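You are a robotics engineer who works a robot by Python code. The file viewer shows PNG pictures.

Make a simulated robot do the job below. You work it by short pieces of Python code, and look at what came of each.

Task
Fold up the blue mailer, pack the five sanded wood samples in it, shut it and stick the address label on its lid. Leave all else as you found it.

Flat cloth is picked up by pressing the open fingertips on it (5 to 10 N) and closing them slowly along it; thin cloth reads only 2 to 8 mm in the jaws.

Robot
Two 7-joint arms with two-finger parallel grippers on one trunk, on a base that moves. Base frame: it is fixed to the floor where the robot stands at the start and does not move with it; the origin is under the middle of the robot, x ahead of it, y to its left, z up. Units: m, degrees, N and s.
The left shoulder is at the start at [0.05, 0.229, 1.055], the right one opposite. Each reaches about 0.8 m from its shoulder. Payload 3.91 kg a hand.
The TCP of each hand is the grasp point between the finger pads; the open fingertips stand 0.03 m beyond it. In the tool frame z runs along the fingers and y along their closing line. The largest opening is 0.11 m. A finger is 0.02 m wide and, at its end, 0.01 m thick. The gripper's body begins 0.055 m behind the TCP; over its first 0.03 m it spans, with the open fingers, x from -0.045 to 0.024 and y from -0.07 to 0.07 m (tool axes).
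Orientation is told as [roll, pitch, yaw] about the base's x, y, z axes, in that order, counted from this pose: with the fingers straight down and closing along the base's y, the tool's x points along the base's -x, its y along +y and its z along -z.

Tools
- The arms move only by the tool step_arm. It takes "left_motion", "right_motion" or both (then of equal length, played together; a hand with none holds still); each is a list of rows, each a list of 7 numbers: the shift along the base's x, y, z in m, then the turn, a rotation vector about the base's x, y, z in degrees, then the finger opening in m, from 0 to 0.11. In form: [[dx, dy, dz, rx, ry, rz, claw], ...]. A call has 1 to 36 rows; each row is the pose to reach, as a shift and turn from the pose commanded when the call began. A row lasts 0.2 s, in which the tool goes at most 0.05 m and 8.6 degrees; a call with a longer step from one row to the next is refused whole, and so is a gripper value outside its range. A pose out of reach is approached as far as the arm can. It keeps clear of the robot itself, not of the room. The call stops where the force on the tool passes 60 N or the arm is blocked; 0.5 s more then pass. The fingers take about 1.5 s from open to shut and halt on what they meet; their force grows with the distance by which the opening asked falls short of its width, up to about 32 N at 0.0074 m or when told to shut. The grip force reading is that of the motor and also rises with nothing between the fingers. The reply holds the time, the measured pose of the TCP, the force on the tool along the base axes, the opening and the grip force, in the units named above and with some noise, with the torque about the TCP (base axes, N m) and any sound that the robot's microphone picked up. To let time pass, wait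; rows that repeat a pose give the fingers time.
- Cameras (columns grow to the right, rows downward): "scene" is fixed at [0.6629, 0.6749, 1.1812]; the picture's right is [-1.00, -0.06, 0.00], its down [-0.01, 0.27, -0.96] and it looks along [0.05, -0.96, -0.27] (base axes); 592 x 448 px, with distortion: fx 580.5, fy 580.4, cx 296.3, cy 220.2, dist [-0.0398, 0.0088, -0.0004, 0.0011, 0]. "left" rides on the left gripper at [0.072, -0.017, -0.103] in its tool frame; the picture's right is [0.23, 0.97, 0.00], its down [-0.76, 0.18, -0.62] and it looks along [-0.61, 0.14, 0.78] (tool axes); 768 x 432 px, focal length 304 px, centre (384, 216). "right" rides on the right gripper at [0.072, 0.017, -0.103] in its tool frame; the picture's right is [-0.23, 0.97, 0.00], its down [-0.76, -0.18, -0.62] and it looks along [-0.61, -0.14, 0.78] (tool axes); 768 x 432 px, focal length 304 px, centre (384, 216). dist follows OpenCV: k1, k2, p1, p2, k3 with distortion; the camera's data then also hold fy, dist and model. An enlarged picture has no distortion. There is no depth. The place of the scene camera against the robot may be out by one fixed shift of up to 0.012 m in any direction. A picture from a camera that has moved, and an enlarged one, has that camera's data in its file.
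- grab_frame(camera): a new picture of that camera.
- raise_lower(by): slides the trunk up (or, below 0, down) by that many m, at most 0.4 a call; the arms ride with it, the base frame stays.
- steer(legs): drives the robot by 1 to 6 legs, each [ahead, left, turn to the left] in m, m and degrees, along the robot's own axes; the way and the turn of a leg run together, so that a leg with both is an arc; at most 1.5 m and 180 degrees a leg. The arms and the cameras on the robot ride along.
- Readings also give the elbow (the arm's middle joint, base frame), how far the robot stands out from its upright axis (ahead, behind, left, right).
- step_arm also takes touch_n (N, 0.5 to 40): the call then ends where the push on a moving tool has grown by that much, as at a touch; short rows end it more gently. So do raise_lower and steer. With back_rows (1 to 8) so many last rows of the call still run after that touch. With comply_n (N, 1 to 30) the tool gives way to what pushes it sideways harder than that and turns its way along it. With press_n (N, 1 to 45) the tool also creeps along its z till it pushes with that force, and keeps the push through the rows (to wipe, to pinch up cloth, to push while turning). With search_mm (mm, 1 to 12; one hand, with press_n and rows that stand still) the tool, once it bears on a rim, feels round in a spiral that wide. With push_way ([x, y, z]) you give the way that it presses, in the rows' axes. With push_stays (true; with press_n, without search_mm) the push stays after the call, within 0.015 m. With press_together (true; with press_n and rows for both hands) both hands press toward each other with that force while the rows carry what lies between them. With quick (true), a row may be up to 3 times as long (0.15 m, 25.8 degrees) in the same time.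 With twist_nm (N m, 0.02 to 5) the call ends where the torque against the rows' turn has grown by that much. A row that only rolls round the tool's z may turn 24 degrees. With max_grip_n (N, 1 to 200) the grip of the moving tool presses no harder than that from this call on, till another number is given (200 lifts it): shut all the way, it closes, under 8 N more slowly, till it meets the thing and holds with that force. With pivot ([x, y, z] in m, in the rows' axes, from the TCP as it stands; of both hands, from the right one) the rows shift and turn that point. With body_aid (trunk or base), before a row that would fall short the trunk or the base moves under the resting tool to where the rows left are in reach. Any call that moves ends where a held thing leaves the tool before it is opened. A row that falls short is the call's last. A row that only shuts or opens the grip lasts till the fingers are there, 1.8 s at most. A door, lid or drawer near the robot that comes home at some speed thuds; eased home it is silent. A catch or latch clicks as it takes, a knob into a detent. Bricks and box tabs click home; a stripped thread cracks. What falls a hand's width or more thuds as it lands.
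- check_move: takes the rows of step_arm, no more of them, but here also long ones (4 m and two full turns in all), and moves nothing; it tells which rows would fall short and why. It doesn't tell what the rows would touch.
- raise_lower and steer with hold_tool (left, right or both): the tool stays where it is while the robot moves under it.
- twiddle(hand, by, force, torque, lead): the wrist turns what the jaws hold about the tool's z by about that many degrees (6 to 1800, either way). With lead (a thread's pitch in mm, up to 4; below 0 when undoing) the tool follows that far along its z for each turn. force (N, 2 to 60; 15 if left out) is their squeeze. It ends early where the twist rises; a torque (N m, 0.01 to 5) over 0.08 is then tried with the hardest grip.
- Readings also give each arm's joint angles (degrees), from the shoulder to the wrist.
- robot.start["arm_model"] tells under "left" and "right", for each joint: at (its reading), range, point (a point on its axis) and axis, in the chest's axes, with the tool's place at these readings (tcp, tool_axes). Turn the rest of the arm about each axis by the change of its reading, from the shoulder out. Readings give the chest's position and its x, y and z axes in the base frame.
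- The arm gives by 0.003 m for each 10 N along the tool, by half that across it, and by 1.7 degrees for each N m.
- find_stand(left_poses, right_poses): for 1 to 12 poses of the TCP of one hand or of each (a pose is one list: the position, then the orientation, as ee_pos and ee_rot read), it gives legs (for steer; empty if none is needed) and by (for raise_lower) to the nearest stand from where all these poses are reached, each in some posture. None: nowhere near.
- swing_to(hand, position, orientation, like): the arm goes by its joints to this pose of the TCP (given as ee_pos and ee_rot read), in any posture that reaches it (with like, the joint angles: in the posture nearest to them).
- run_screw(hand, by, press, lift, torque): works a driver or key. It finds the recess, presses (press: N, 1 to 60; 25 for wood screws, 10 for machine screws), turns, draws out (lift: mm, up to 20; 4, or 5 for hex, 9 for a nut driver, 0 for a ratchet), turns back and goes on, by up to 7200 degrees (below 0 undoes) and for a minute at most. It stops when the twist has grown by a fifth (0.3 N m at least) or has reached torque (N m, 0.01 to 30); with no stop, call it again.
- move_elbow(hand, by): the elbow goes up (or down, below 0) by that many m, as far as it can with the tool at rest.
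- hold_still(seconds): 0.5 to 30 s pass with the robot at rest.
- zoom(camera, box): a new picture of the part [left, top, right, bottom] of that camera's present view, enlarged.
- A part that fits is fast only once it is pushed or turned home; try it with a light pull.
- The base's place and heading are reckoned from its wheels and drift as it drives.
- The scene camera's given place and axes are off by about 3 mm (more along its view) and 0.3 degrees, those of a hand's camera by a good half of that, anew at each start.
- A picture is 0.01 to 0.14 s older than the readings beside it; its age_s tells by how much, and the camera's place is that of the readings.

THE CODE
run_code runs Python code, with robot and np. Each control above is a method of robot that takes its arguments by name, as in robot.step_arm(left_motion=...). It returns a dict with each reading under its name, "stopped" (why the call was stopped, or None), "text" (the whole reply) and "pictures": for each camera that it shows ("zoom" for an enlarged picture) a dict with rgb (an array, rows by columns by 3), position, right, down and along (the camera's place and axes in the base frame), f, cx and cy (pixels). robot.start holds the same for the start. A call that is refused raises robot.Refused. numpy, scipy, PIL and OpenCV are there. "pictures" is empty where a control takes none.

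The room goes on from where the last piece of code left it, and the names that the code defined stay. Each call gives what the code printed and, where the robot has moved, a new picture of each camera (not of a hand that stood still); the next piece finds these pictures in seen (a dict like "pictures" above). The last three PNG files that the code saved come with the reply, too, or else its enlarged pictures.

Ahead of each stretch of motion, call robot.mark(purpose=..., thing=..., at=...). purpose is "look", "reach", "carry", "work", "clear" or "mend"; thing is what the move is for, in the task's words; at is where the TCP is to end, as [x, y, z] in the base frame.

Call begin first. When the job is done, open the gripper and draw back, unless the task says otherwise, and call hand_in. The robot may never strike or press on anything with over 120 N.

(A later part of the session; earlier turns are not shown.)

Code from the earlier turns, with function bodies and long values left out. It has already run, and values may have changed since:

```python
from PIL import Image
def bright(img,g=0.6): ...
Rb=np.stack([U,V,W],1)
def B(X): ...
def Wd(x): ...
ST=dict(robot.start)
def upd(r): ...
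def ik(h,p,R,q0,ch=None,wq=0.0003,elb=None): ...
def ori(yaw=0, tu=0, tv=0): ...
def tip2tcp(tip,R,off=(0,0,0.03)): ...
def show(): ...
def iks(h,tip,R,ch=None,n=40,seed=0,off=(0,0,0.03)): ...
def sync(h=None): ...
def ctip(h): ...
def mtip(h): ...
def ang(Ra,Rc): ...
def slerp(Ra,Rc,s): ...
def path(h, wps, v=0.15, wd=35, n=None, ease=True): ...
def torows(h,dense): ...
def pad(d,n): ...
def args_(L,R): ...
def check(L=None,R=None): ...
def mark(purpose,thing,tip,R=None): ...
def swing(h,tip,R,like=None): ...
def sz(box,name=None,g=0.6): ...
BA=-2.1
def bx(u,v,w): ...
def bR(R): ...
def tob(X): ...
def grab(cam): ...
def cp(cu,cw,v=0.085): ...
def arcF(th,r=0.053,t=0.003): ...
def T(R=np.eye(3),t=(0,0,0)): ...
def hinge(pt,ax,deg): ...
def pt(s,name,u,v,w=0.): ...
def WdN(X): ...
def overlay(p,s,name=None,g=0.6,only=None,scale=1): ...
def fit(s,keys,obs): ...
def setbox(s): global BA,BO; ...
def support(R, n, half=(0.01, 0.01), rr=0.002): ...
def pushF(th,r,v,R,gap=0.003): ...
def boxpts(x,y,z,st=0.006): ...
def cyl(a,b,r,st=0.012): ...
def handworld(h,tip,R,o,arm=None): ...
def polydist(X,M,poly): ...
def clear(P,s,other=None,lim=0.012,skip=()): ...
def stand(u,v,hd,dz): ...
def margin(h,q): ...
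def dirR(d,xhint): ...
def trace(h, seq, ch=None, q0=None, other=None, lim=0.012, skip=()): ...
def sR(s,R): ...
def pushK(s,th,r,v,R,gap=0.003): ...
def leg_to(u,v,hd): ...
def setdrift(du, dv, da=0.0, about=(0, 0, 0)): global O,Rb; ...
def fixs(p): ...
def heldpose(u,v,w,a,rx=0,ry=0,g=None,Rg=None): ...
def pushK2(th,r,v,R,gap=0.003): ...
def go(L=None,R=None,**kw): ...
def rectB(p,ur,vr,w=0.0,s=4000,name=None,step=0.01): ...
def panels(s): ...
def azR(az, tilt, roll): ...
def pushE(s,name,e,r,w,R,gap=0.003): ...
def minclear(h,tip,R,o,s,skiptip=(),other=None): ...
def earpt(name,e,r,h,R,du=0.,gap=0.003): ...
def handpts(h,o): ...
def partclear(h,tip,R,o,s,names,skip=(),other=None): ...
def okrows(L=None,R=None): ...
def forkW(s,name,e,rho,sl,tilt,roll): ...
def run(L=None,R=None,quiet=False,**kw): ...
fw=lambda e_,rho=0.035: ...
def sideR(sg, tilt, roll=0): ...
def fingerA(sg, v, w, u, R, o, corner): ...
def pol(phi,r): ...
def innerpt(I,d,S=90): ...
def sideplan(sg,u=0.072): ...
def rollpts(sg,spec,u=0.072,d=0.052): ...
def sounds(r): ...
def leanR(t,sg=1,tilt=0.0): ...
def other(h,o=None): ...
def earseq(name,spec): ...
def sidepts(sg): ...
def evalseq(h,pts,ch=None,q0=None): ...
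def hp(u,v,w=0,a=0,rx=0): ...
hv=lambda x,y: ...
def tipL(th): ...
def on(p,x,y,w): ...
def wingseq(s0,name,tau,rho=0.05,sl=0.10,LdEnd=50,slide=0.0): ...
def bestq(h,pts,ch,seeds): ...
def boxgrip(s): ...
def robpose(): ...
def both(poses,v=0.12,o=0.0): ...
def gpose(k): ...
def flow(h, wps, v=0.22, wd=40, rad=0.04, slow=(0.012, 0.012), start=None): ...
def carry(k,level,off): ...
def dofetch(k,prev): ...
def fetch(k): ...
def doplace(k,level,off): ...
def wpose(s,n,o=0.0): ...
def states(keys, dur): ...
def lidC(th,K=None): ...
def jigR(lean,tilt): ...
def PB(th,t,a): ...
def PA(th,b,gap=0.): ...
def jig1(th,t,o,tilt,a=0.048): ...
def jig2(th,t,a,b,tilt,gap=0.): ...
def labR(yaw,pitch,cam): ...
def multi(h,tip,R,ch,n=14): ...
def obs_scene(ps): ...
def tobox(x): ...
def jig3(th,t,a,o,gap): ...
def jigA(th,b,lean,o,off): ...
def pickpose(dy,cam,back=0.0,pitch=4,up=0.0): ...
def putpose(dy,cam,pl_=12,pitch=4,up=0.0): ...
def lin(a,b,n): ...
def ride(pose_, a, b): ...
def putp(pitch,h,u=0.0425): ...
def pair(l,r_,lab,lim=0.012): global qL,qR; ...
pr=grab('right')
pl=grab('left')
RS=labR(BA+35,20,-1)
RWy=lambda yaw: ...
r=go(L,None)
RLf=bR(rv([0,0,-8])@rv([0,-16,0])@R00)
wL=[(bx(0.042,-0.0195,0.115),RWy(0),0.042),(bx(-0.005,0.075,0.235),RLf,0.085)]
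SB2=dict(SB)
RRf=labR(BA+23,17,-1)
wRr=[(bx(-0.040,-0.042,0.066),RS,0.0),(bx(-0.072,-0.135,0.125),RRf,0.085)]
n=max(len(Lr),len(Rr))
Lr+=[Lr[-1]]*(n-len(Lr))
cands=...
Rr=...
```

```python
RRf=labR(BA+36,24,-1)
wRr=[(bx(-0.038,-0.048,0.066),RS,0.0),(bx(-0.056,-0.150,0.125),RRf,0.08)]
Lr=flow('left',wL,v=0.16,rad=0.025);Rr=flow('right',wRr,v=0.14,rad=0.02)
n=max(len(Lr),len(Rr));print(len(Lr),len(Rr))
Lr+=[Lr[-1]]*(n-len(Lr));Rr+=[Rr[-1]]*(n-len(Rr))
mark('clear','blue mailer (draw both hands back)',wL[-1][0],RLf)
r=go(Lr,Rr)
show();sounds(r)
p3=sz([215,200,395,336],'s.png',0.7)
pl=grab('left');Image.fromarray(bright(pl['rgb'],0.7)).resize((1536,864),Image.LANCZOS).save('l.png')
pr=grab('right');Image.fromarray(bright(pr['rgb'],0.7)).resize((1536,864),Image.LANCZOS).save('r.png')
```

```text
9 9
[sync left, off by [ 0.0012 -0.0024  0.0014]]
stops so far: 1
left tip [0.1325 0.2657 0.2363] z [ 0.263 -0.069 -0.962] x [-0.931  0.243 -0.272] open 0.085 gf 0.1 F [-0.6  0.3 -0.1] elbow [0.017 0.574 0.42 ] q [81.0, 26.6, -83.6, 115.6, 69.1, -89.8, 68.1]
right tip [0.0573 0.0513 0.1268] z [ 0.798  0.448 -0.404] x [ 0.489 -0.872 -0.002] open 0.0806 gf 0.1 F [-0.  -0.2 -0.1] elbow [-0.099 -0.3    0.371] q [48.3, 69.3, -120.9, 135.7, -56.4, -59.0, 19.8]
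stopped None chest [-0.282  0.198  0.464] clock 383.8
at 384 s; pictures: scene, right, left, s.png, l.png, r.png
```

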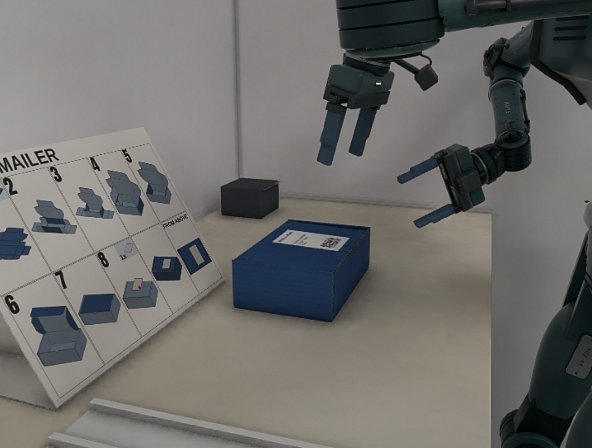

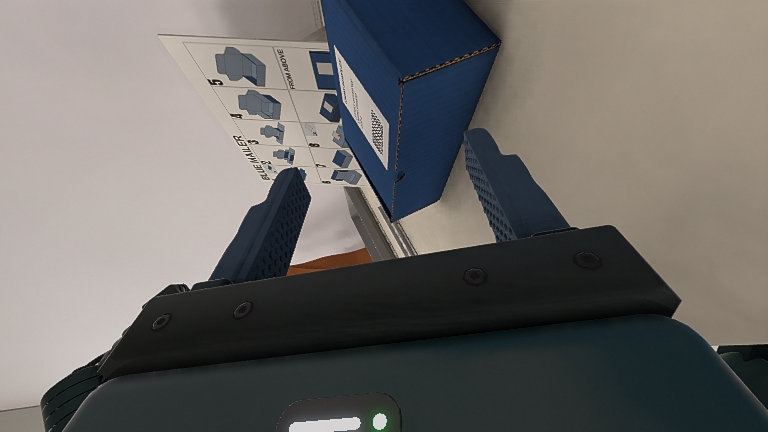

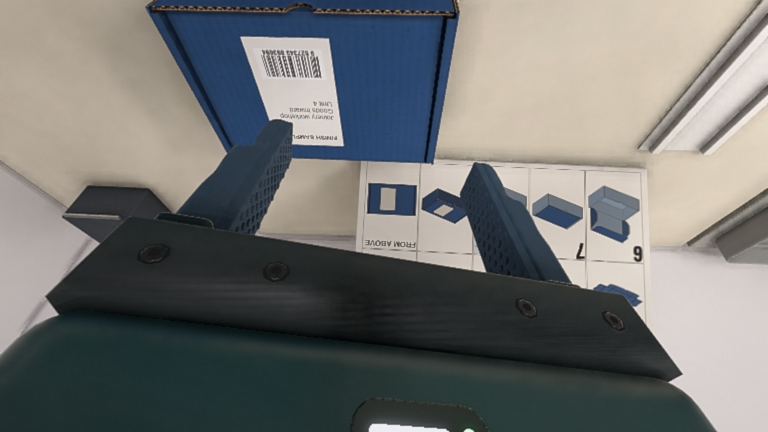

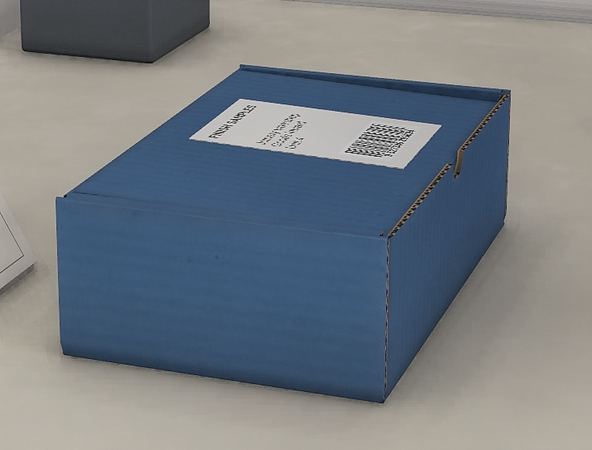

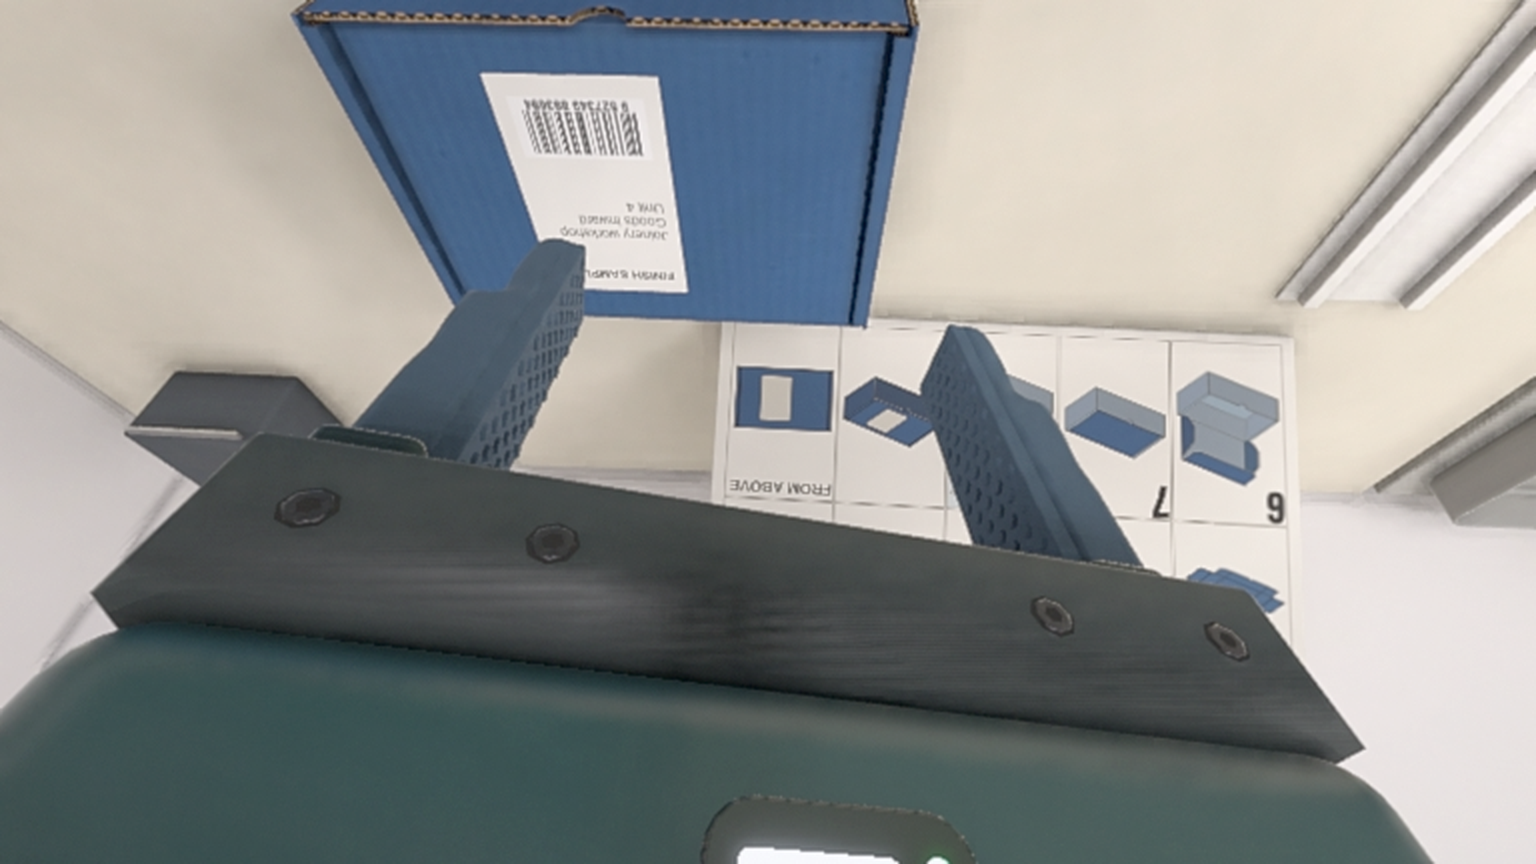

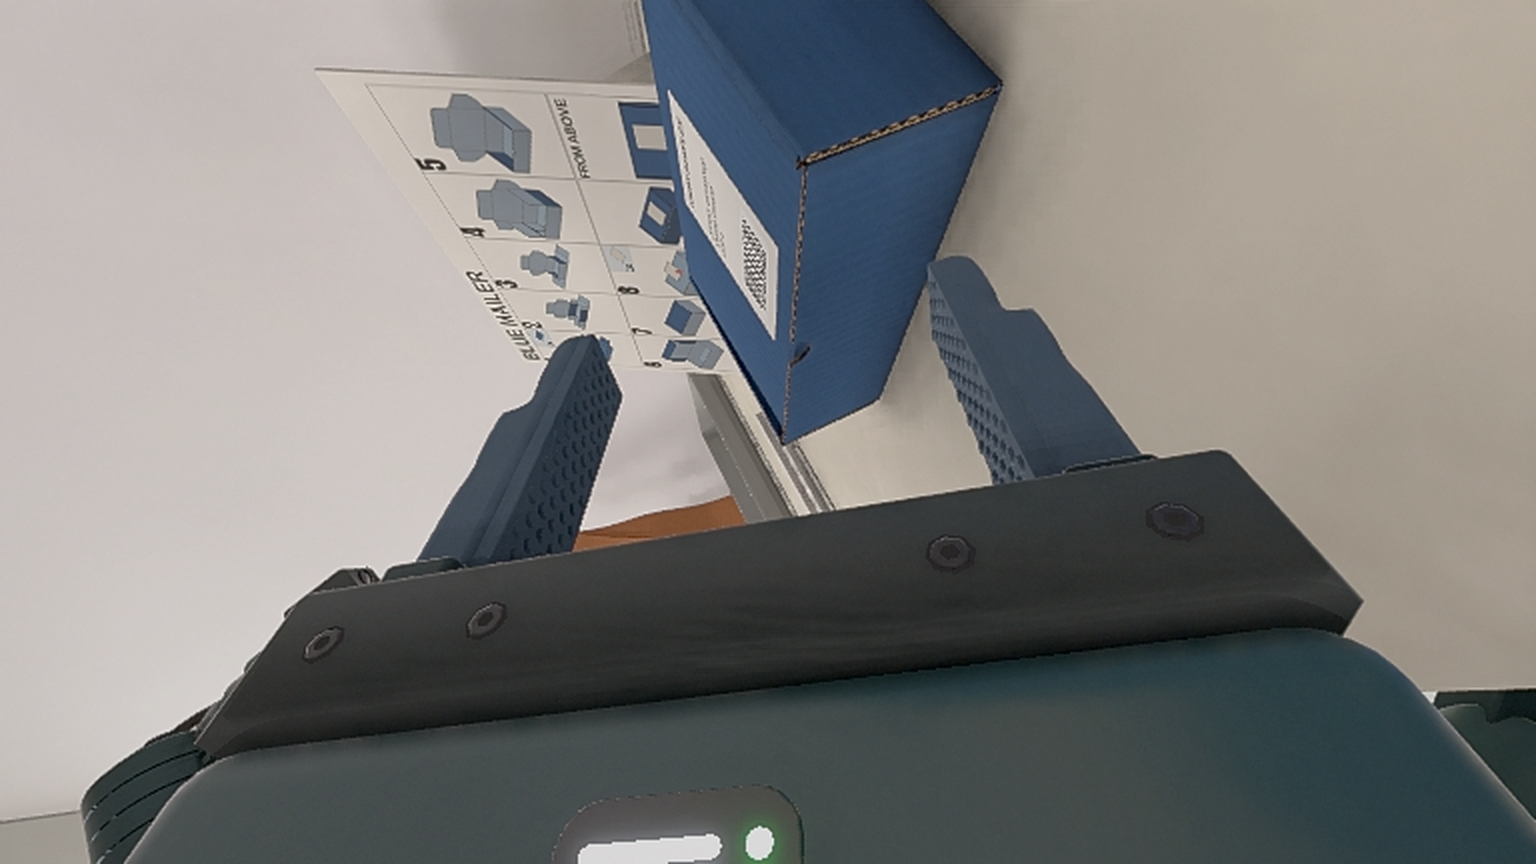

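```python
W=0.075
cor={'fr':(292,14),'fl':(918,28),'bl':(866,328)}
P_={k:on(pl,*hv(*v),0.0765) for k,v in cor.items()}
e_v=P_['fl']-P_['fr'];Wv=np.linalg.norm(e_v);e_v/=Wv;e_u=np.cross(e_v,[0,0,1.]);o_=(P_['fl']+P_['fr'])/2
print('width',Wv,'depth',(P_['bl']-o_)@e_u,'angle',np.degrees(np.arctan2(e_u[1],e_u[0])))
for k,v in {'near right':(481,73),'near left':(659,75),'far left':(689,292)}.items():
    x=on(pl,*hv(*v),W+0.0005)-o_;print(k,round(x@e_u,4),round(x@e_v,4))
a0=sz([215,200,395,336])
r=robot.hold_still(seconds=2);print(r['text'][:60], r['stopped'])
a1=sz([215,200,395,336])
a=bright(a0['rgb'],.7).astype(float).mean(2);b=bright(a1['rgb'],.7).astype(float).mean(2)
Image.fromarray(np.dstack([a,b,b]).astype('uint8')).resize((1184,int(a.shape[0]*2)),Image.LANCZOS).save('d.png')
s0=robot.start['pictures']['scene']['rgb'];s1=grab('scene')['rgb']
Image.fromarray(np.hstack([bright(s0,.7),bright(s1,.7)])).resize((1776,672),Image.LANCZOS).save('c.png')
a=bright(s0,.7).astype(float).mean(2);b=bright(s1,.7).astype(float).mean(2)
Image.fromarray(np.dstack([a,b,b]).astype('uint8')).resize((1184,896),Image.LANCZOS).save('e.png')
```

```text
width 0.2501604288259257 depth 0.15930439970457255 angle -1.6573509594283191
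near right 0.021 -0.056
near left 0.02 0.0209
far left 0.1377 0.0207
clock: 385.8
left_ee_pos: [0.643, -0.1622, 1.067]
left_ee_ro None
at 386 s; pictures: scene, d.png, c.png, e.png
```

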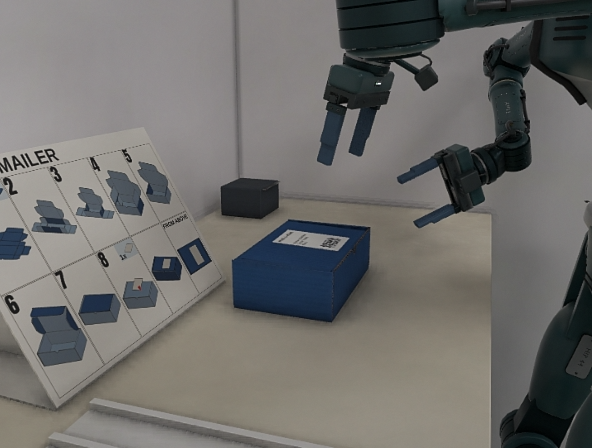

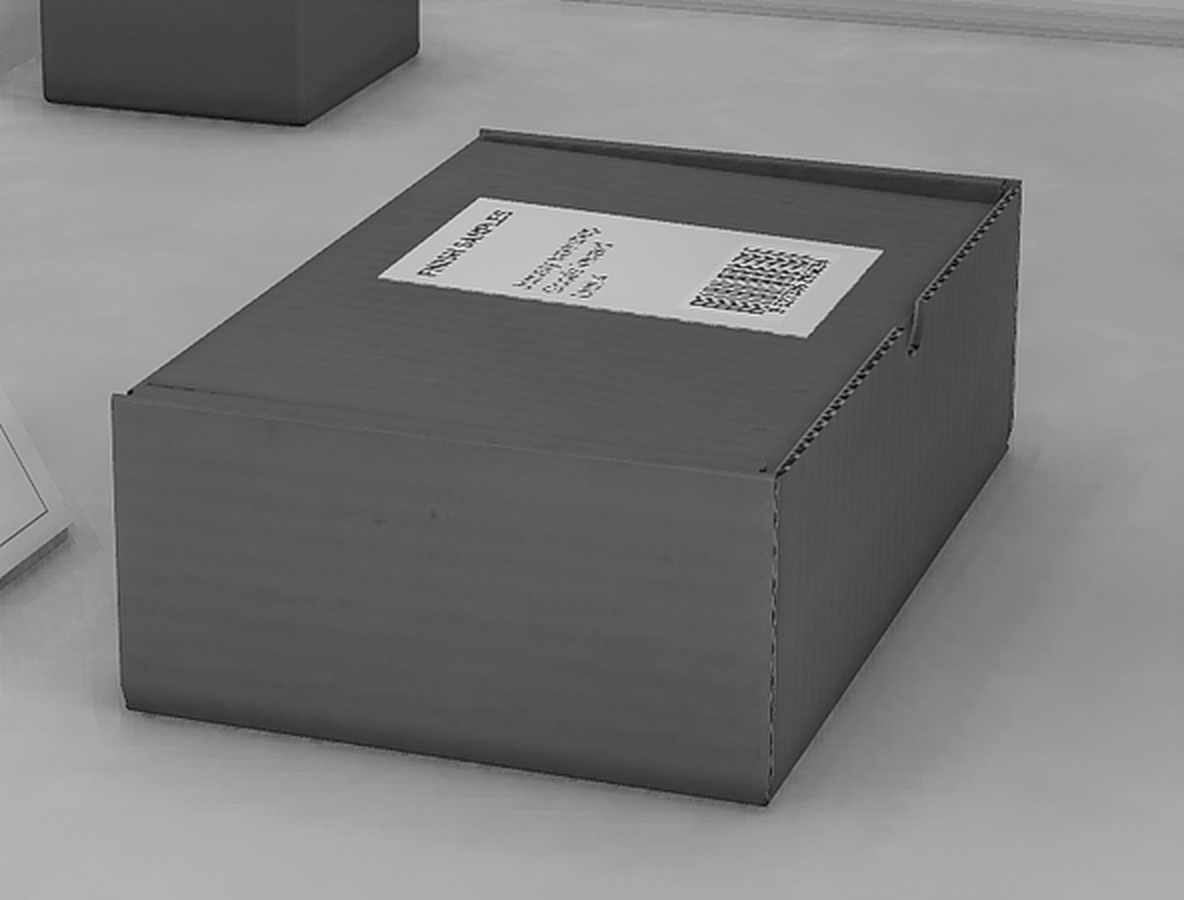

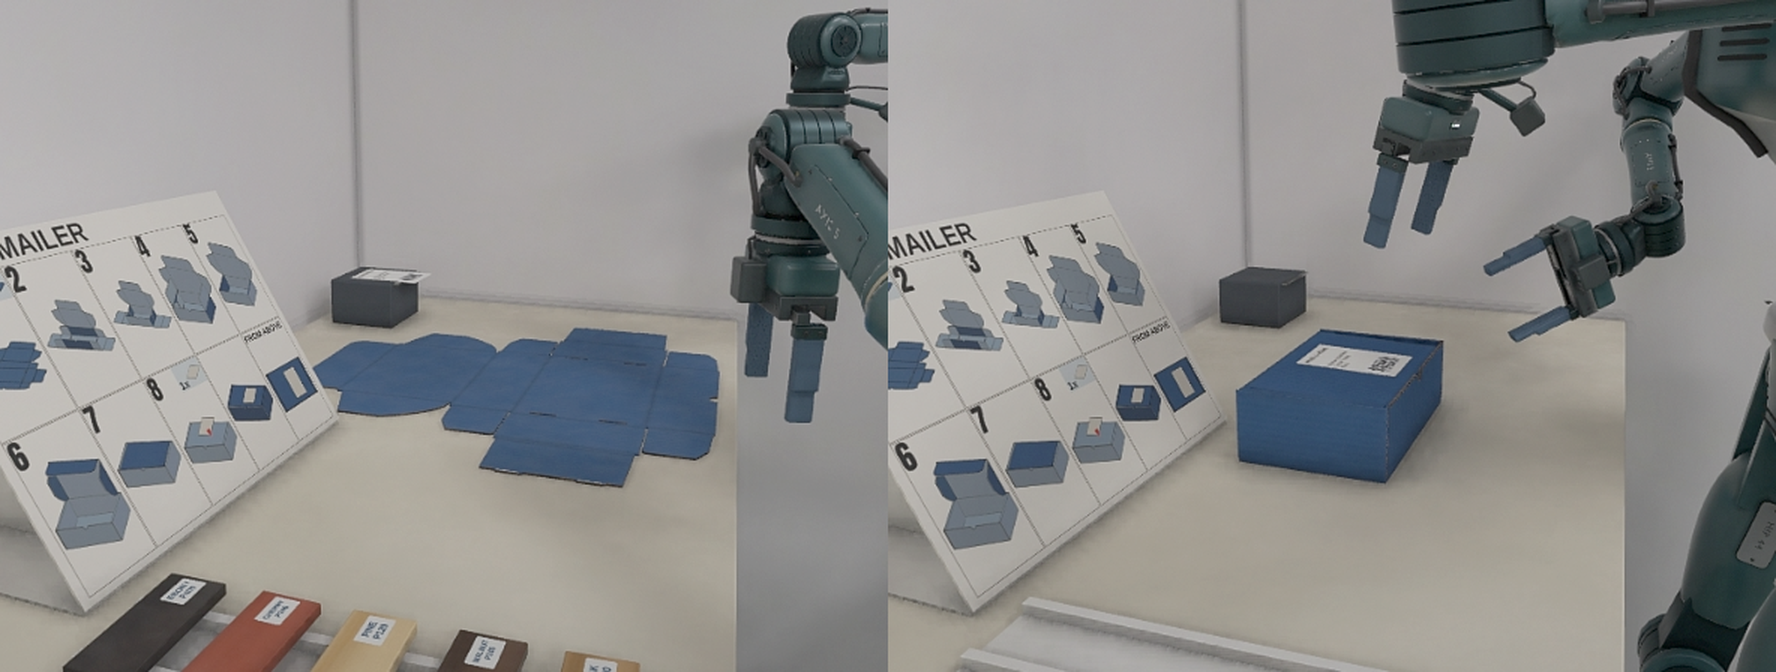

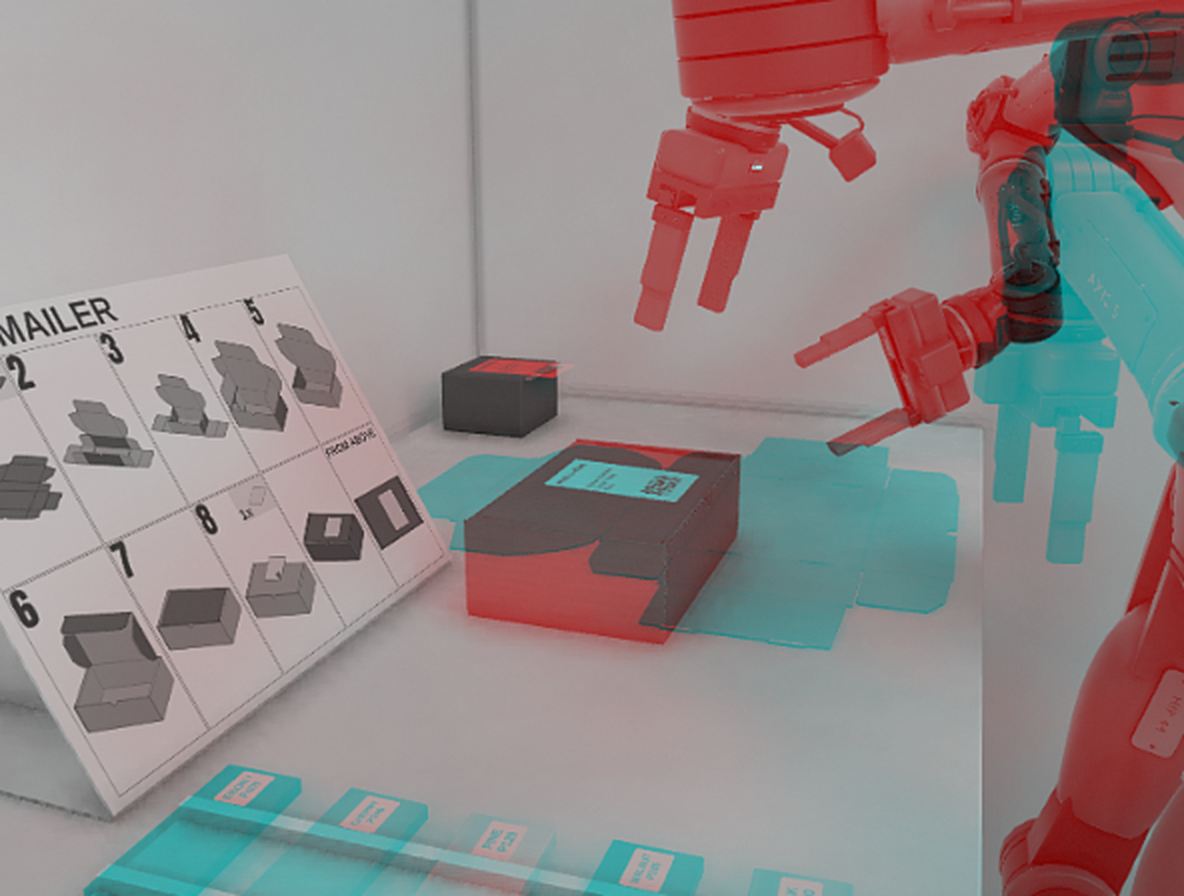

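Request:
hand_in()

```text
Handed in.
```

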